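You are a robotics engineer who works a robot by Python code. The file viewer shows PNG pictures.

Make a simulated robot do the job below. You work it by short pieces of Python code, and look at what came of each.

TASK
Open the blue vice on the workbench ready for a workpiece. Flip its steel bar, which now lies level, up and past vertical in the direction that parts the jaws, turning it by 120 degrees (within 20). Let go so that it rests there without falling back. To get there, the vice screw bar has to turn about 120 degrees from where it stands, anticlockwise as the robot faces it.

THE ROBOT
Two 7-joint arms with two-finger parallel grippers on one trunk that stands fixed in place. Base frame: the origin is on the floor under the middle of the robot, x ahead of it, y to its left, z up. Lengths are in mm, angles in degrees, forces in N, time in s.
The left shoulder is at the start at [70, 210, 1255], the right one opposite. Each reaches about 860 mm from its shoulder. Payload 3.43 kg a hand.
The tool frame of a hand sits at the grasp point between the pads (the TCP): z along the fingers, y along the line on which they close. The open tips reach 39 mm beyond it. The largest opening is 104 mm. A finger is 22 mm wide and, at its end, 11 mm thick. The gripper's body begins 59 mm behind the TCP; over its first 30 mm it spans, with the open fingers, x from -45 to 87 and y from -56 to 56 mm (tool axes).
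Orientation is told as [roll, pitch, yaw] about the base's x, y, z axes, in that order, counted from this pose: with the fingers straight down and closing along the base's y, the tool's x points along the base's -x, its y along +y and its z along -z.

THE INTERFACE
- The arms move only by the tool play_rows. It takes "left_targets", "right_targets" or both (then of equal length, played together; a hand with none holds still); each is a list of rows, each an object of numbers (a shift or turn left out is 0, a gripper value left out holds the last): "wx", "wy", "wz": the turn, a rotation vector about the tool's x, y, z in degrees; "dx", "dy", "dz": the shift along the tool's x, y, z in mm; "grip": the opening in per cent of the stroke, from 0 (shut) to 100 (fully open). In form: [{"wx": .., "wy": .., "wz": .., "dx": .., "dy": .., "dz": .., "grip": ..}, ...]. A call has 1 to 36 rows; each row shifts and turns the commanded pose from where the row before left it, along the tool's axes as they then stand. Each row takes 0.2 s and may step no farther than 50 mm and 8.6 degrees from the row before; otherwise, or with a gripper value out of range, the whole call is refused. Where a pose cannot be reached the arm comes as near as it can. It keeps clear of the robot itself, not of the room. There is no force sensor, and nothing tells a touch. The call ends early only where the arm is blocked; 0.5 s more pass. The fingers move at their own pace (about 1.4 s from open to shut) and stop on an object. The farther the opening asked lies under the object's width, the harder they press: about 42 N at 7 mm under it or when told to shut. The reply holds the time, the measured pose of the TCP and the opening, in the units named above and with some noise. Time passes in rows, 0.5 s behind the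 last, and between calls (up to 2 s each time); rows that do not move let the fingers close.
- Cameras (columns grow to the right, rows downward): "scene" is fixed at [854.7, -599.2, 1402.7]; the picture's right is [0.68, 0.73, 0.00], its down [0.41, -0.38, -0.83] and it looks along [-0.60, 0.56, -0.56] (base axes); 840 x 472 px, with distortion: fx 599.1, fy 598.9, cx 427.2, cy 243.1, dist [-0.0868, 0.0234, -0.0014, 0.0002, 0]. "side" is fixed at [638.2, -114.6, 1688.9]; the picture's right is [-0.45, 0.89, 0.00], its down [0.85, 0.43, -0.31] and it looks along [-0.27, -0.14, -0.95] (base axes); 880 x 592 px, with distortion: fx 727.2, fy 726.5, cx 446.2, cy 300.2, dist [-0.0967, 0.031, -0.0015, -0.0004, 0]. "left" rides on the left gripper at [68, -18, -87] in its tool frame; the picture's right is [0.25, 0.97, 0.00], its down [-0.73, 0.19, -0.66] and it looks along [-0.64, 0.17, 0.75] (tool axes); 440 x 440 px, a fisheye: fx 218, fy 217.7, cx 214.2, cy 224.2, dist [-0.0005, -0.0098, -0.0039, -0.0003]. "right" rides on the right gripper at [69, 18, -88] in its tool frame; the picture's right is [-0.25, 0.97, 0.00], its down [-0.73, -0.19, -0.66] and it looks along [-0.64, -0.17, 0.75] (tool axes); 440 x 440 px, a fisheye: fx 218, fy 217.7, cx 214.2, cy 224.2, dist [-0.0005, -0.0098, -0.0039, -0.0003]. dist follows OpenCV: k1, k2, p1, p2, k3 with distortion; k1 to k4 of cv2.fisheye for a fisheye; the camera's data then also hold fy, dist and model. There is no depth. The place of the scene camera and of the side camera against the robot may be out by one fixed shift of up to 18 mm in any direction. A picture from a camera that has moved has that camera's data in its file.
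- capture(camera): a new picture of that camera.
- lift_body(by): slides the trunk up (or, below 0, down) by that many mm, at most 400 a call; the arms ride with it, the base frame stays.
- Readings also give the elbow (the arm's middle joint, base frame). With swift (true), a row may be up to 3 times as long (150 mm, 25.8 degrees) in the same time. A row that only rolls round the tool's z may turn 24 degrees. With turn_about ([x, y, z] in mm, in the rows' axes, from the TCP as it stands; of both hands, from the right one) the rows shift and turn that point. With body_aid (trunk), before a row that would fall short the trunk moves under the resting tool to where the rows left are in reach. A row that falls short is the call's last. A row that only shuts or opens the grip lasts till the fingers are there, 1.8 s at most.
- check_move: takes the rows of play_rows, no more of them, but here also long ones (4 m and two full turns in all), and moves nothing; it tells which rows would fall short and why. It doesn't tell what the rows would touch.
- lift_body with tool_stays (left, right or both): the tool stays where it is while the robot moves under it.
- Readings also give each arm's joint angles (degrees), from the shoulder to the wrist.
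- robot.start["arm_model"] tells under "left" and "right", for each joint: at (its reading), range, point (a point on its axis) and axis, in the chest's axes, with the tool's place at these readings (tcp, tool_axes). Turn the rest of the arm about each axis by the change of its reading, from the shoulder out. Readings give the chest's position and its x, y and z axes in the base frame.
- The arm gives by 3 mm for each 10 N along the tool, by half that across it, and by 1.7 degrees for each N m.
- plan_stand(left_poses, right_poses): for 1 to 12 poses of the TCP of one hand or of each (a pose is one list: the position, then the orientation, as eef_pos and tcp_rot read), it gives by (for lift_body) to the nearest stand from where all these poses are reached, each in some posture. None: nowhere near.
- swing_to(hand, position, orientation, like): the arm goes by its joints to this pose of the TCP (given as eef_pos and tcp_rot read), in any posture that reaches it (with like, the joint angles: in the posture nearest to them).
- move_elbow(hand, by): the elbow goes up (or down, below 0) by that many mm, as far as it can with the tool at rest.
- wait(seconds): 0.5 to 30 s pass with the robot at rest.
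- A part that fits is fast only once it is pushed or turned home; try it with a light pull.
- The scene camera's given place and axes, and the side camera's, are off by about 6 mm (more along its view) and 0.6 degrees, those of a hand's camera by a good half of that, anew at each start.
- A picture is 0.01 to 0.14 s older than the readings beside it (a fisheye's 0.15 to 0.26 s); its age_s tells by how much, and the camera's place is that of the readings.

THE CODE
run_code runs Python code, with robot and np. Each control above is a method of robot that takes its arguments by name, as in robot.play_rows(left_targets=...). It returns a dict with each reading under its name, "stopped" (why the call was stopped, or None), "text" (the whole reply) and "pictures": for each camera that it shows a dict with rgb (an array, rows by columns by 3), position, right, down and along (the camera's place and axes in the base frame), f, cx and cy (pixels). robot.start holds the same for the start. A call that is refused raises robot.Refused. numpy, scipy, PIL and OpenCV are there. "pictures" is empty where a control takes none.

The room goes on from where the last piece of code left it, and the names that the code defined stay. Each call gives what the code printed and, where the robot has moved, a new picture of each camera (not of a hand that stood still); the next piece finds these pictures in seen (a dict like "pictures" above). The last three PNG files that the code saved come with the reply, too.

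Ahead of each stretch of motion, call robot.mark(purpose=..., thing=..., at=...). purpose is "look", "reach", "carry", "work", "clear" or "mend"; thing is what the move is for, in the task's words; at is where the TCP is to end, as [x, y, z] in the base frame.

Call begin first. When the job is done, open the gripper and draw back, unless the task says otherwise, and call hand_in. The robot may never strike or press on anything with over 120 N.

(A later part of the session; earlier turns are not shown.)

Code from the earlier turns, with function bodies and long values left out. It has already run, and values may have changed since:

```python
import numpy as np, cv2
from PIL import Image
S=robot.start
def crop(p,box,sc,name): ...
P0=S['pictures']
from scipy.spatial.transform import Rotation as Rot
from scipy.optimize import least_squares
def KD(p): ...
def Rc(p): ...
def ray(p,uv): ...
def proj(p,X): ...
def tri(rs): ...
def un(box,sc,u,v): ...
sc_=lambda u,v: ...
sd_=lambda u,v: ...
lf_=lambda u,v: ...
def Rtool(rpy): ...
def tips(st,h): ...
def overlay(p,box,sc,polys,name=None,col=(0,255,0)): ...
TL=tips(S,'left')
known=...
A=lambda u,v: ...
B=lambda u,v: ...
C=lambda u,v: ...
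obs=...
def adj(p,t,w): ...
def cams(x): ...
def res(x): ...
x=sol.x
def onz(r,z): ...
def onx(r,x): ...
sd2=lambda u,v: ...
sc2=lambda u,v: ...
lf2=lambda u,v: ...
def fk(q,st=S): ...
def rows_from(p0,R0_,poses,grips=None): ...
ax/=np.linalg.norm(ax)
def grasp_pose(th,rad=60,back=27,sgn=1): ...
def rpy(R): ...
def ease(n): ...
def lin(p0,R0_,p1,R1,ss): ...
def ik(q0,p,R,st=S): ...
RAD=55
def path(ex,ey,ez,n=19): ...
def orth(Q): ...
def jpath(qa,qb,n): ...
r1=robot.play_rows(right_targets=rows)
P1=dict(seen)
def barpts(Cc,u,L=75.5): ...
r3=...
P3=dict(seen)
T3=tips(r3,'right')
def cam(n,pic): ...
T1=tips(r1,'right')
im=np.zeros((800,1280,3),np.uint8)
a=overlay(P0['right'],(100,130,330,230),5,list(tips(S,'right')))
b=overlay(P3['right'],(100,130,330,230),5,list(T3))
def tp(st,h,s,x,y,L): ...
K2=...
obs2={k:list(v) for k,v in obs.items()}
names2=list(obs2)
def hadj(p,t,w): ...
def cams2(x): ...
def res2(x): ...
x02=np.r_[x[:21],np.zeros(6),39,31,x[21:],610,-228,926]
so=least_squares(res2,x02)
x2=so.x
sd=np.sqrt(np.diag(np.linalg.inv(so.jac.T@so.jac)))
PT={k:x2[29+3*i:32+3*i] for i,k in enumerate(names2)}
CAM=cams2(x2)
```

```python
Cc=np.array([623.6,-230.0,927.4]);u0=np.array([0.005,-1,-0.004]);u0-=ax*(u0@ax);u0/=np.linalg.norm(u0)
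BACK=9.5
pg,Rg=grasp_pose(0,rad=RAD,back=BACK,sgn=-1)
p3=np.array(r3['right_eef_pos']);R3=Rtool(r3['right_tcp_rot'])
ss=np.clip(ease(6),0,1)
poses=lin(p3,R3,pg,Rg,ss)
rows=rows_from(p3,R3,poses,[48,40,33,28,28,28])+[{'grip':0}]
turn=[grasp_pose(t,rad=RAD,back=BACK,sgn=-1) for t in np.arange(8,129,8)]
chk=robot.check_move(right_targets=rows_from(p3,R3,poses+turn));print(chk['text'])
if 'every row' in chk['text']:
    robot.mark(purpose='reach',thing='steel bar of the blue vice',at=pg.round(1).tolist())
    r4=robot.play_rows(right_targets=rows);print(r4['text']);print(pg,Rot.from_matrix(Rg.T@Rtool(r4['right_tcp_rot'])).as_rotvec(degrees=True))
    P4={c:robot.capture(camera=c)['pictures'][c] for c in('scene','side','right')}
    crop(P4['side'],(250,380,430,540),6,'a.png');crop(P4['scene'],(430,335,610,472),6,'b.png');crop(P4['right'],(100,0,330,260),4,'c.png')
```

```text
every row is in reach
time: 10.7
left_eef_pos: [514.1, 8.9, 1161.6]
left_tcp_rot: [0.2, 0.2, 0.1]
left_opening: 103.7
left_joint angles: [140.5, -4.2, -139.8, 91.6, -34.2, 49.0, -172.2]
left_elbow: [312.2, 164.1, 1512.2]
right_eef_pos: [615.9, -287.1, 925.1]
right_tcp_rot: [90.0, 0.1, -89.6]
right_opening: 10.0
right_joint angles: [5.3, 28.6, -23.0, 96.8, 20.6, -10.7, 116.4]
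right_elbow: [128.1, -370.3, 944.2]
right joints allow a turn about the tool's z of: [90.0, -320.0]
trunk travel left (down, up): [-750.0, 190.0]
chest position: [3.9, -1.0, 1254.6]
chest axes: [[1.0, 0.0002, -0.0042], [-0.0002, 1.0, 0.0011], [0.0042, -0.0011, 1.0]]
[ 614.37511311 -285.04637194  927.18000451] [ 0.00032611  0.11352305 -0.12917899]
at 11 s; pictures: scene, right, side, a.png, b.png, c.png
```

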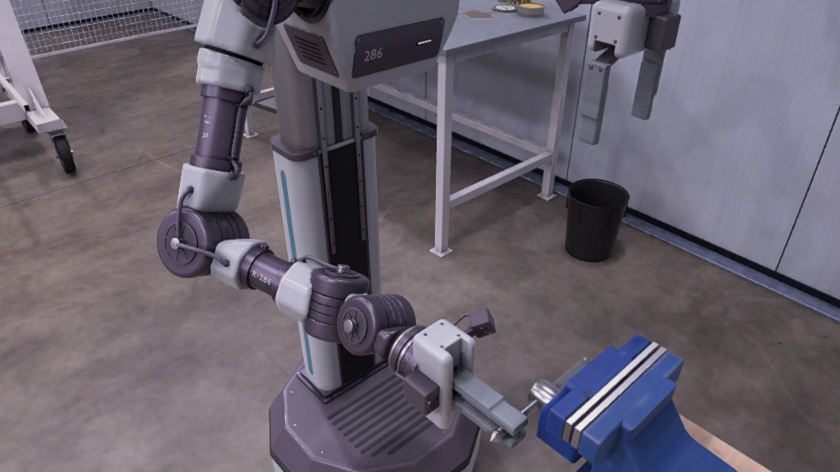

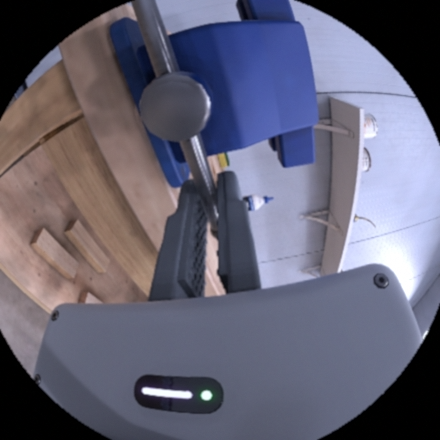

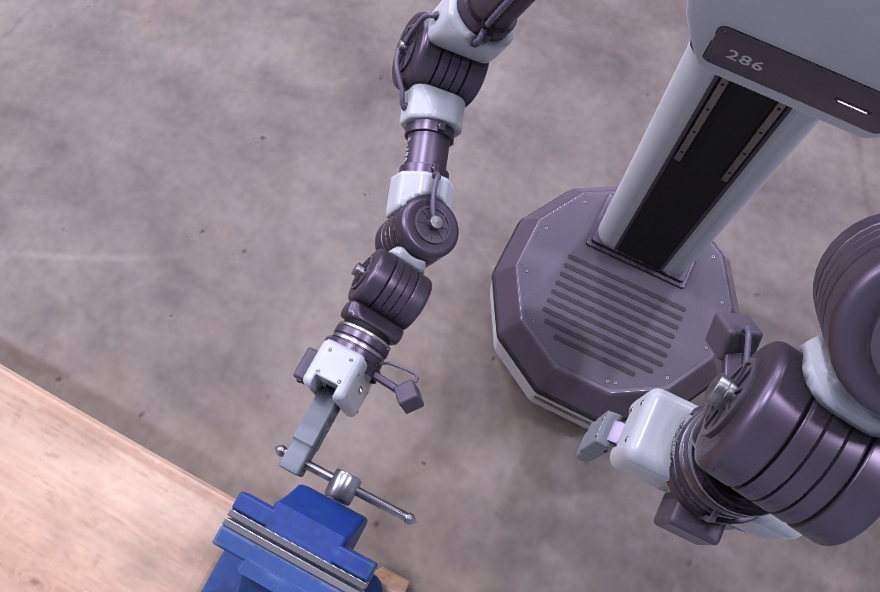

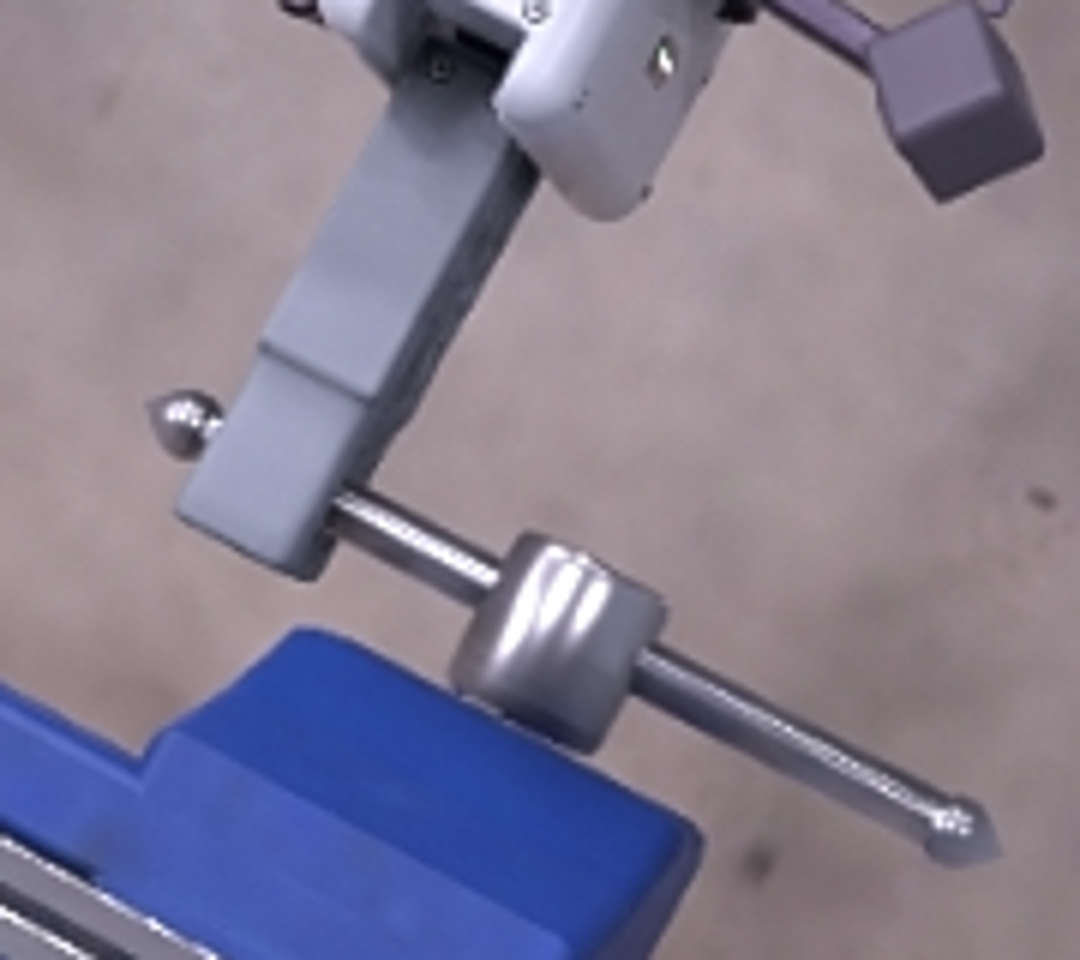

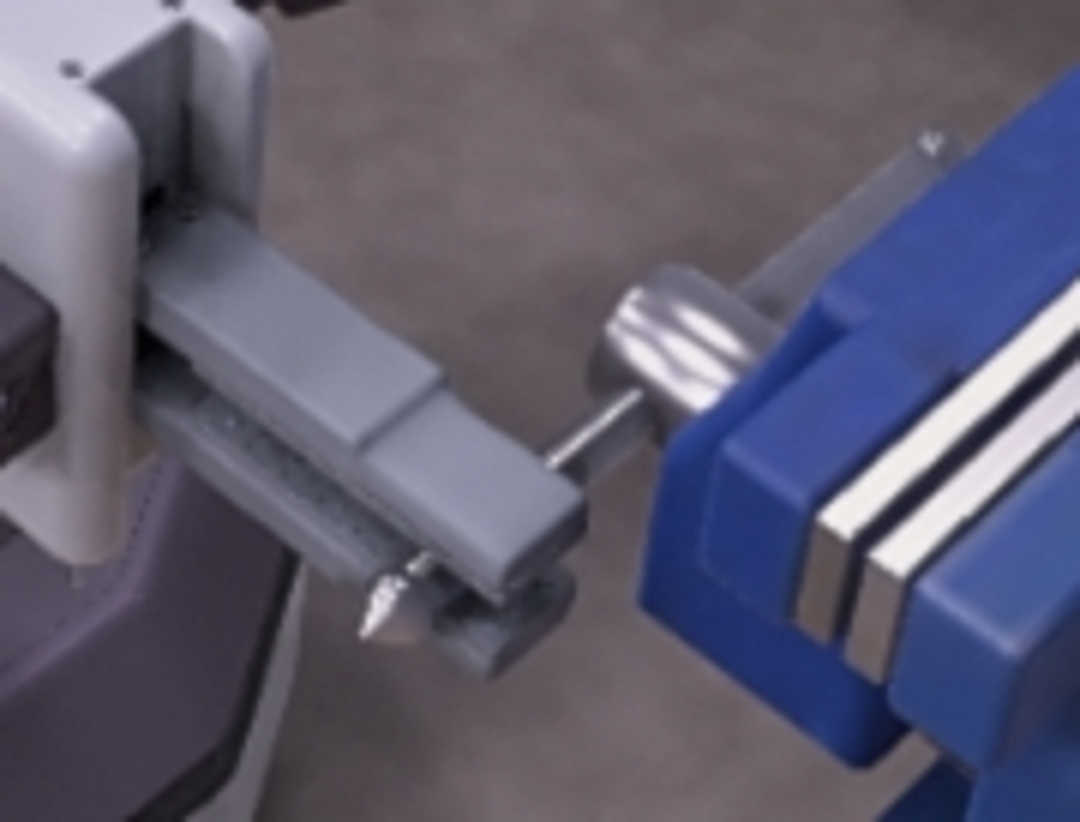

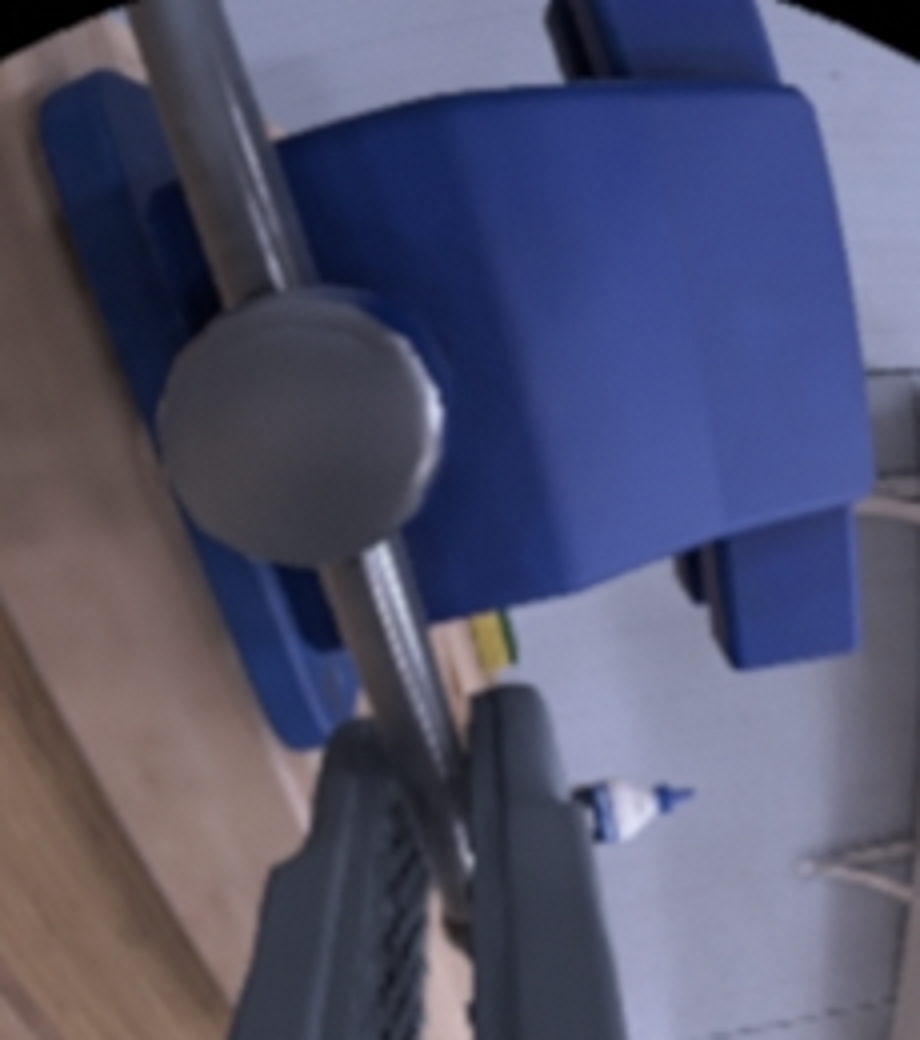

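```python
p4=np.array(r4['right_eef_pos']);R4=Rtool(r4['right_tcp_rot'])
rr=robot.capture(camera='right');pic=rr['pictures']['right']
print(rr.get('right_eef_pos'),rr.get('right_tcp_rot'))
pc=np.array(rr.get('right_eef_pos',p4));Rcur=Rtool(rr.get('right_tcp_rot',r4['right_tcp_rot']))
c4=hadj(pic,x2[21:24],x2[24:27])
H=onx(ray(c4,un((100,0),4,300,427)),612.4);print(H,Rcur.T@(H-pc))
print('model',R4.T@(Cc-p4))
for uv in((355,552),(270,300),(175,0)):
    X=onx(ray(c4,un((100,0),4,*uv)),623.6);print(Rcur.T@(X-pc))
# fingertips' midline as the camera sees them
for uv in((470,693),(368,718)):
    o,d=ray(c4,un((100,0),4,*uv));o=Rcur.T@(o-pc);d=Rcur.T@d;print('tip',o+d*(11-o[0])/d[0])
for i in range(4):
    q=robot.capture(camera='side');print(q.get('right_eef_pos'),q.get('chest position'))
```

```text
None None
[ 612.4        -229.86541082  927.38610715] [57.26153163  2.1861703  -3.10034514]
model [57.04878018  2.2004345   8.09844232]
[40.02930027  1.07320607  7.97963592]
[70.80618073  1.13200539  8.19450153]
[111.14517588   1.97282979   8.47611474]
tip [11.          7.21285257 23.37430525]
tip [11.         -8.05465686 23.0935003 ]
None None
None None
None None
None None
at 11 s; pictures: none, as the robot has not moved
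```

```python
ss=np.clip(ease(18),0,1);ds=np.diff(np.r_[0,ss])
rows=[{'wz':float(-120.5*d),'dz':float(-1.5*d)} for d in ds]
piv=[57.0,1.0,8.0]
Rend=R4@Rot.from_euler('z',-120.5,degrees=True).as_matrix();pend=p4+R4@np.array(piv)-Rend@np.array(piv)-1.5*ax
print(max(abs(r['wz']) for r in rows),pend)
chk=robot.check_move(right_targets=rows,turn_about=piv);print(chk['text'])
if 'every row' in chk['text']:
    robot.mark(purpose='work',thing='steel bar of the blue vice',at=pend.round(1).tolist())
    r5=robot.play_rows(right_targets=rows,turn_about=piv);print(r5['text'])
    R5=Rtool(r5['right_tcp_rot']);p5=np.array(r5['right_eef_pos'])
    print(Rot.from_matrix(R4.T@R5).as_rotvec(degrees=True),p5-pend)
    P5={c:robot.capture(camera=c)['pictures'][c] for c in('scene','side','right')}
    crop(P5['side'],(250,400,450,580),5,'a.png');crop(P5['scene'],(450,290,690,472),5,'b.png');crop(P5['right'],(70,0,330,260),4,'c.png')
```

```text
7.810185185185193 [ 613.80675419 -202.12999206  975.8687951 ]
every row is in reach
time: 14.7
left_eef_pos: [515.1, 8.7, 1162.8]
left_tcp_rot: [0.3, 0.2, 0.1]
left_opening: 103.7
left_joint angles: [140.7, -4.0, -139.7, 91.9, -34.2, 48.9, -172.1]
left_elbow: [312.2, 167.0, 1513.2]
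right_eef_pos: [613.0, -203.0, 975.5]
right_tcp_rot: [-89.9, -60.7, 90.0]
right_opening: 10.0
right_joint angles: [17.3, 31.1, -48.6, 106.0, 43.5, -26.5, -8.4]
right_elbow: [179.9, -373.4, 959.2]
right joints allow a turn about the tool's z of: [200.0, -170.0]
trunk travel left (down, up): [-750.0, 190.0]
chest position: [7.6, -2.1, 1255.1]
chest axes: [[1.0, -0.0002, -0.0055], [0.0003, 1.0, 0.0019], [0.0055, -0.0019, 1.0]]
[   0.35547107   -0.14008027 -119.39947343] [-0.80675419 -0.87000794 -0.3687951 ]
at 15 s; pictures: scene, right, side, a.png, b.png, c.png
```

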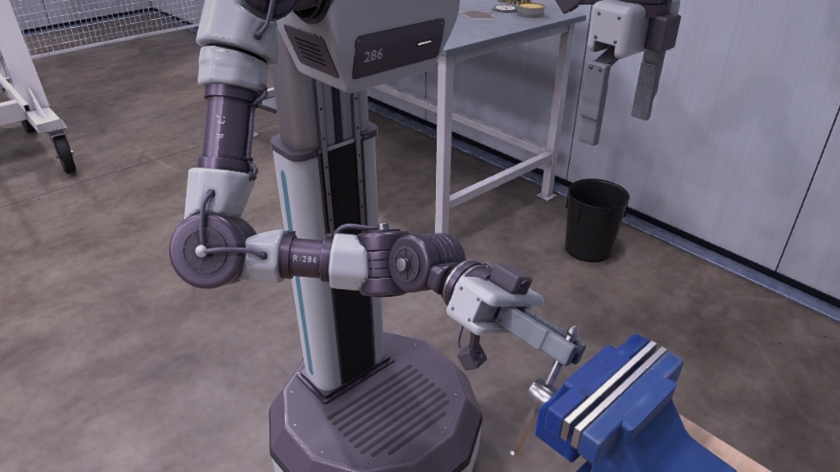

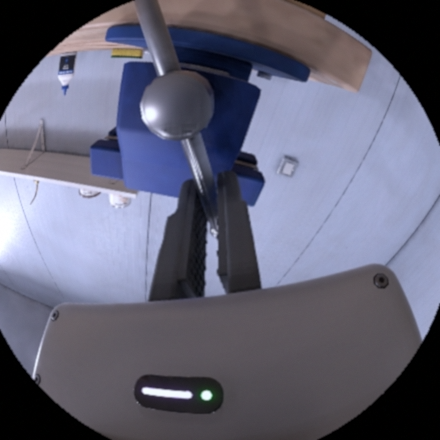

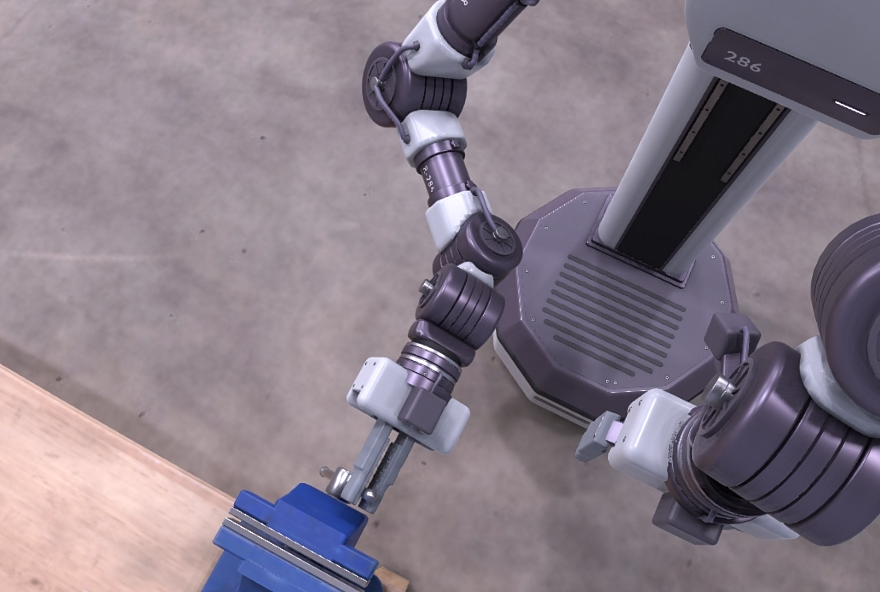

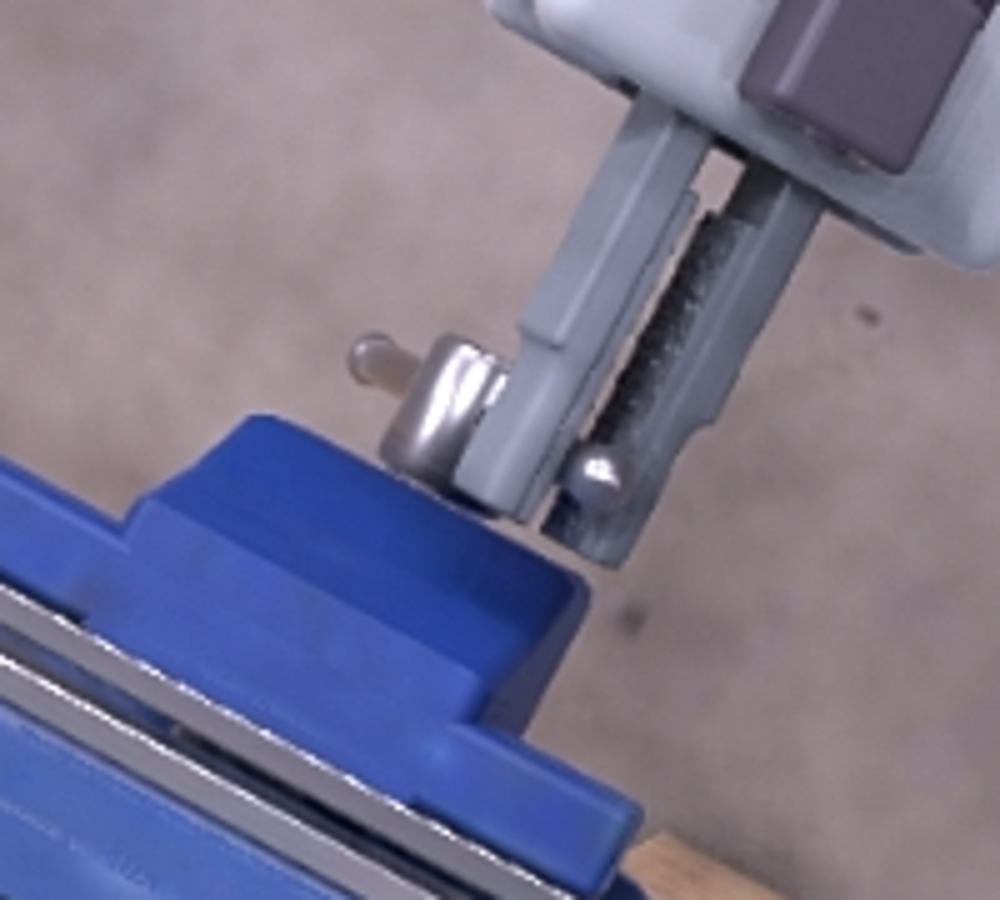

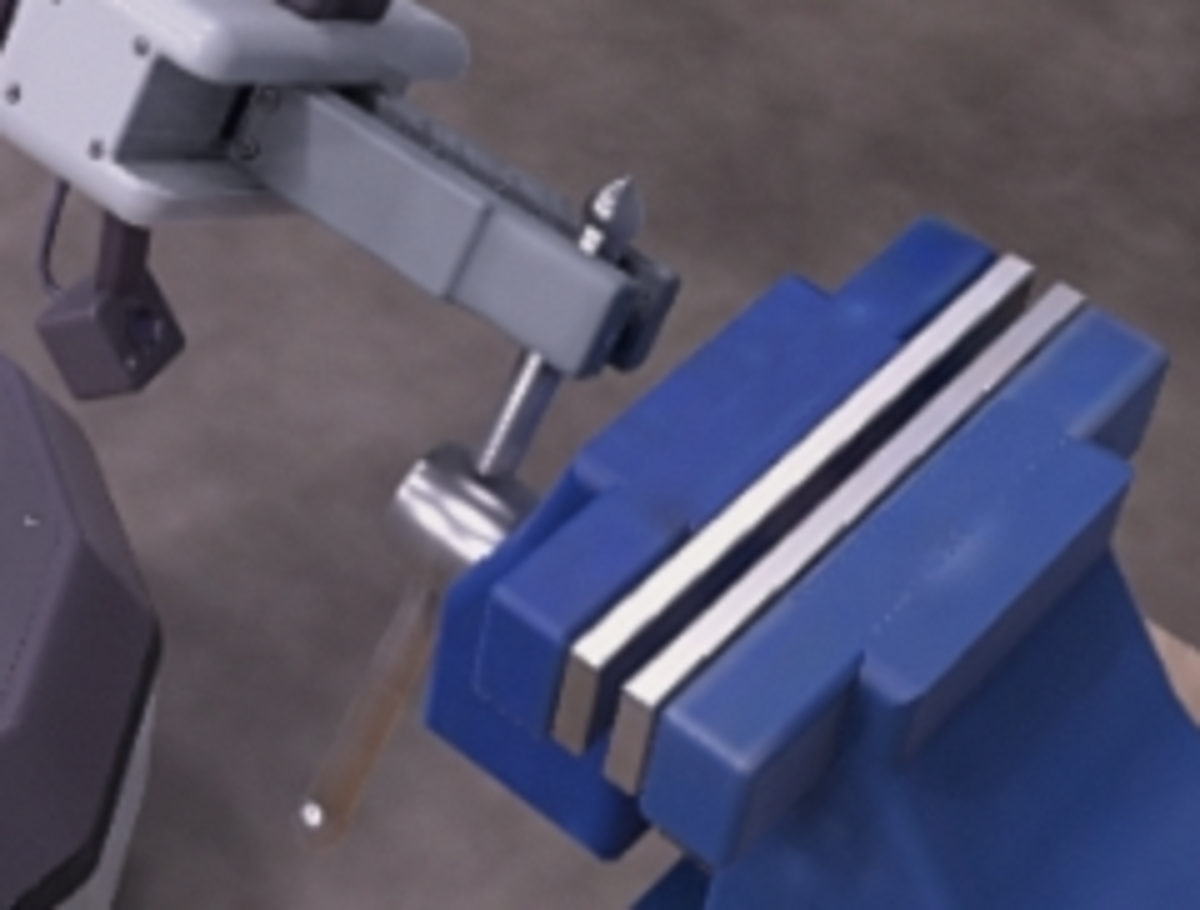

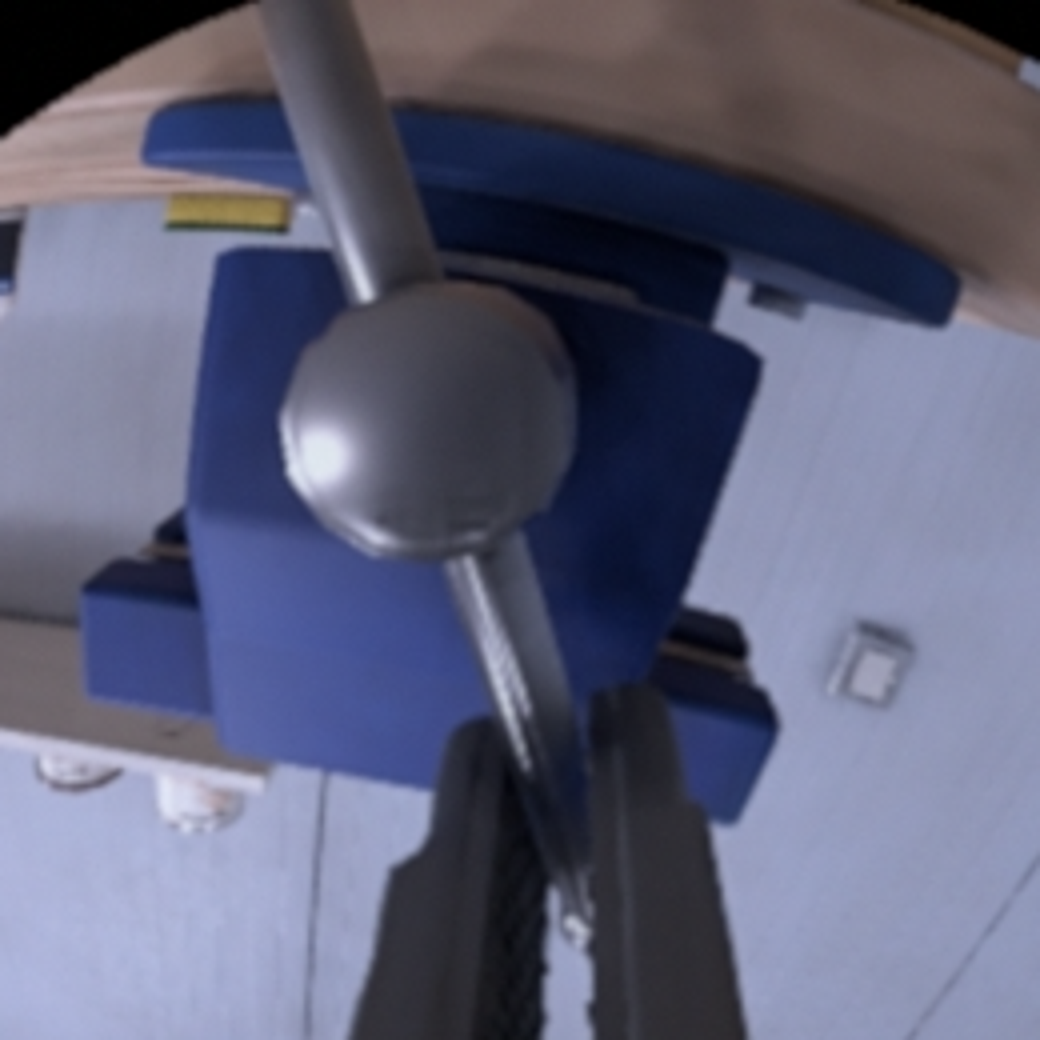

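```python
rows=[{'grip':22},{'dz':-8},{'dz':-18,'grip':45},{'dz':-28,'grip':100},{'dz':-30},{'dz':-22},{'dz':-10}]
chk=robot.check_move(right_targets=rows);print(chk['text'])
if 'every row' in chk['text']:
    robot.mark(purpose='clear',thing='steel bar of the blue vice',at=(p5-116*R5[:,2]).round(1).tolist())
    r6=robot.play_rows(right_targets=rows);print(r6['text'])
    P6={c:robot.capture(camera=c)['pictures'][c] for c in('scene','side','right')}
    def model(th): return barpts(Cc-2.3*ax,Rot.from_rotvec(-ax*np.radians(th)).apply(u0))
    overlay(cam('side',P6),(250,400,450,580),5,[model(120)],'a.png');overlay(cam('scene',P6),(450,290,690,472),5,[model(120)],'b.png');overlay(hadj(P6['right'],x2[21:24],x2[24:27]),(100,0,300,200),5,[model(120)],'c.png')
```

```text
every row is in reach
time: 17.2
left_eef_pos: [514.0, 9.8, 1162.5]
left_tcp_rot: [0.2, 0.2, 0.1]
left_opening: 103.7
left_joint angles: [140.4, -4.2, -139.9, 91.5, -34.2, 49.0, -172.2]
left_elbow: [313.3, 163.7, 1512.6]
right_eef_pos: [495.0, -202.2, 980.4]
right_tcp_rot: [-89.8, -60.0, 90.2]
right_opening: 104.0
right_joint angles: [1.7, 34.7, -51.3, 125.2, 56.3, -22.7, -24.0]
right_elbow: [97.3, -394.0, 949.4]
right joints allow a turn about the tool's z of: [200.0, -150.0]
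trunk travel left (down, up): [-750.0, 190.0]
chest position: [4.1, -1.7, 1255.8]
chest axes: [[1.0, 0.0, -0.003], [0.0, 1.0, 0.0012], [0.003, -0.0012, 1.0]]
at 17 s; pictures: scene, right, side, a.png, b.png, c.png
```

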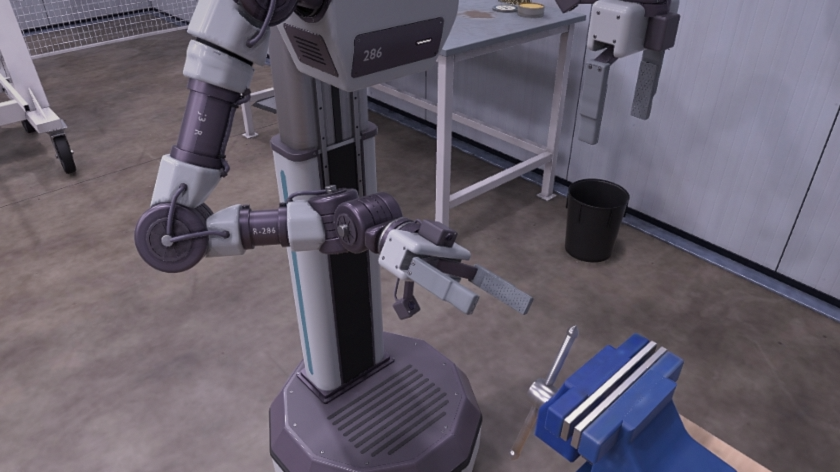

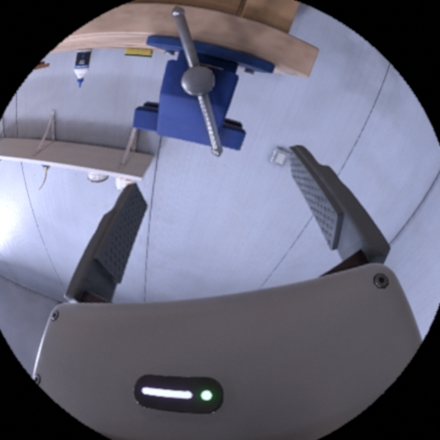

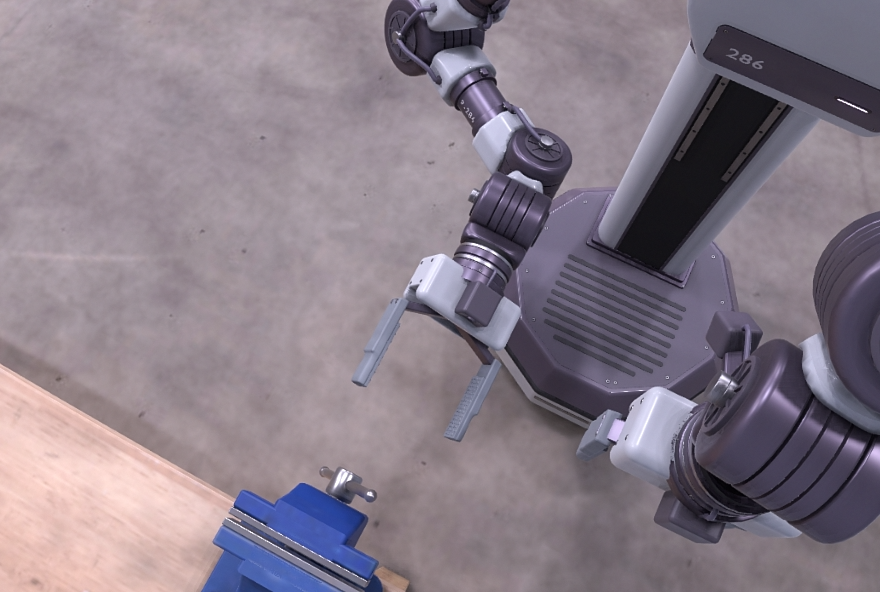

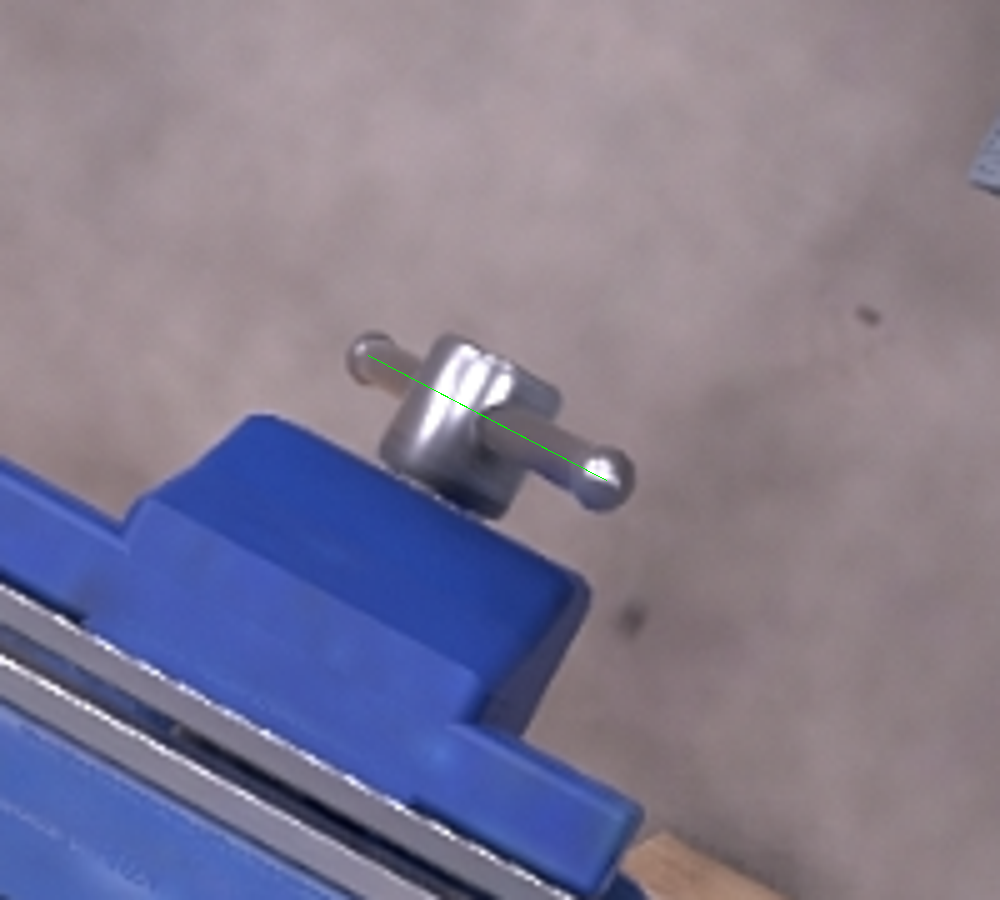

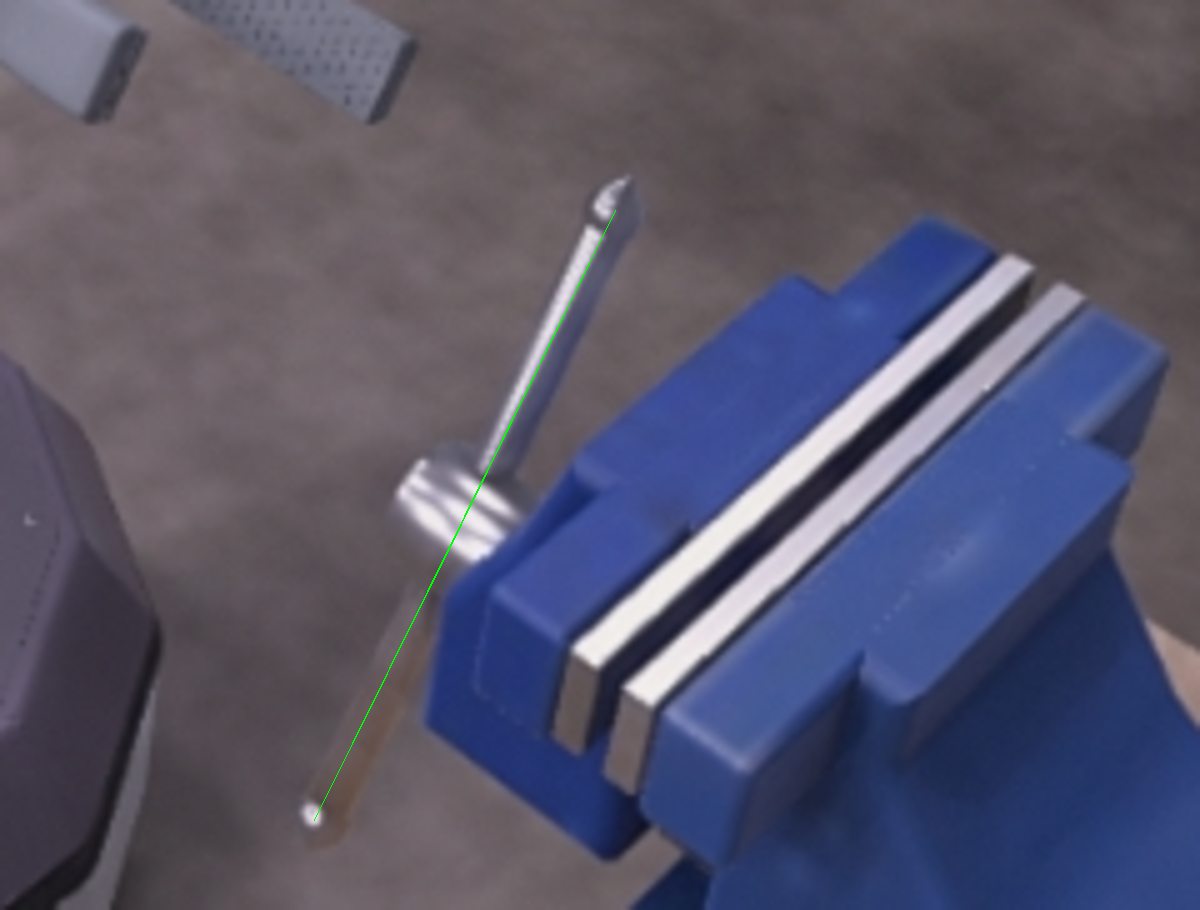

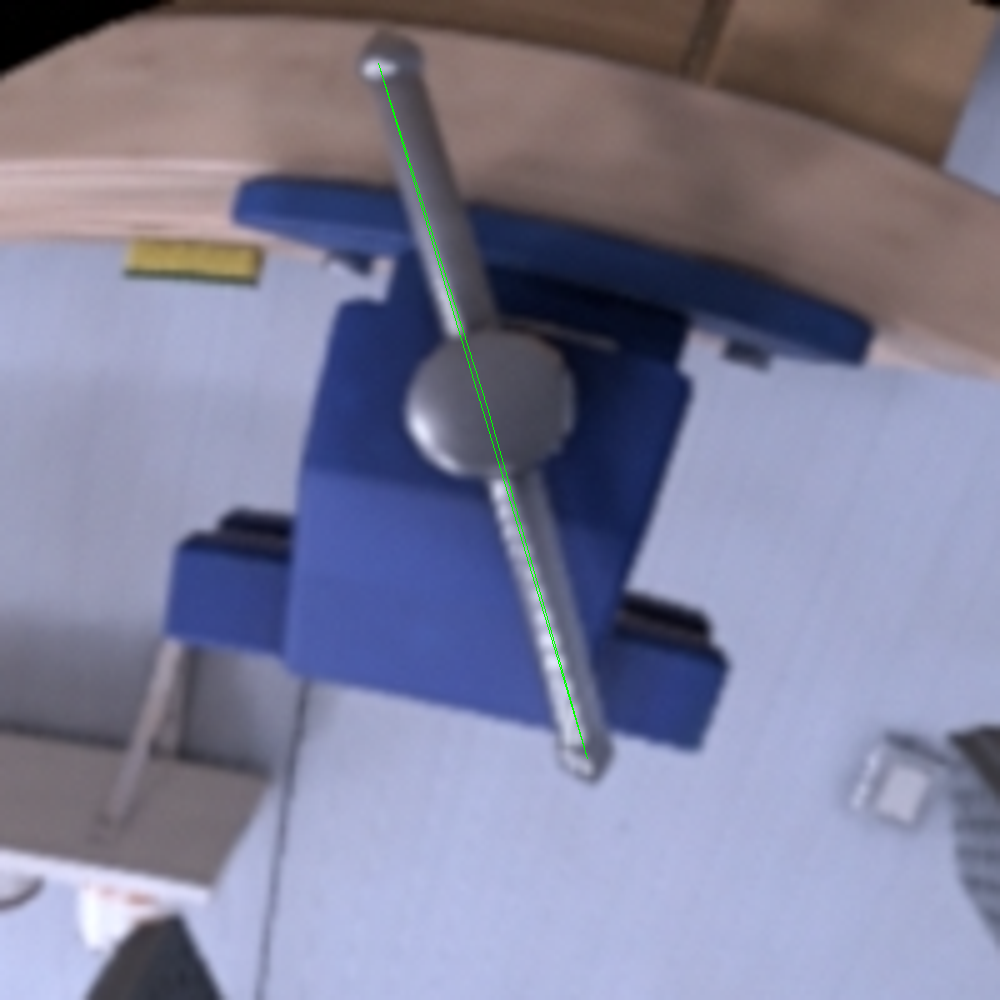

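Request:
hand_in()

```text
Handed in.
```

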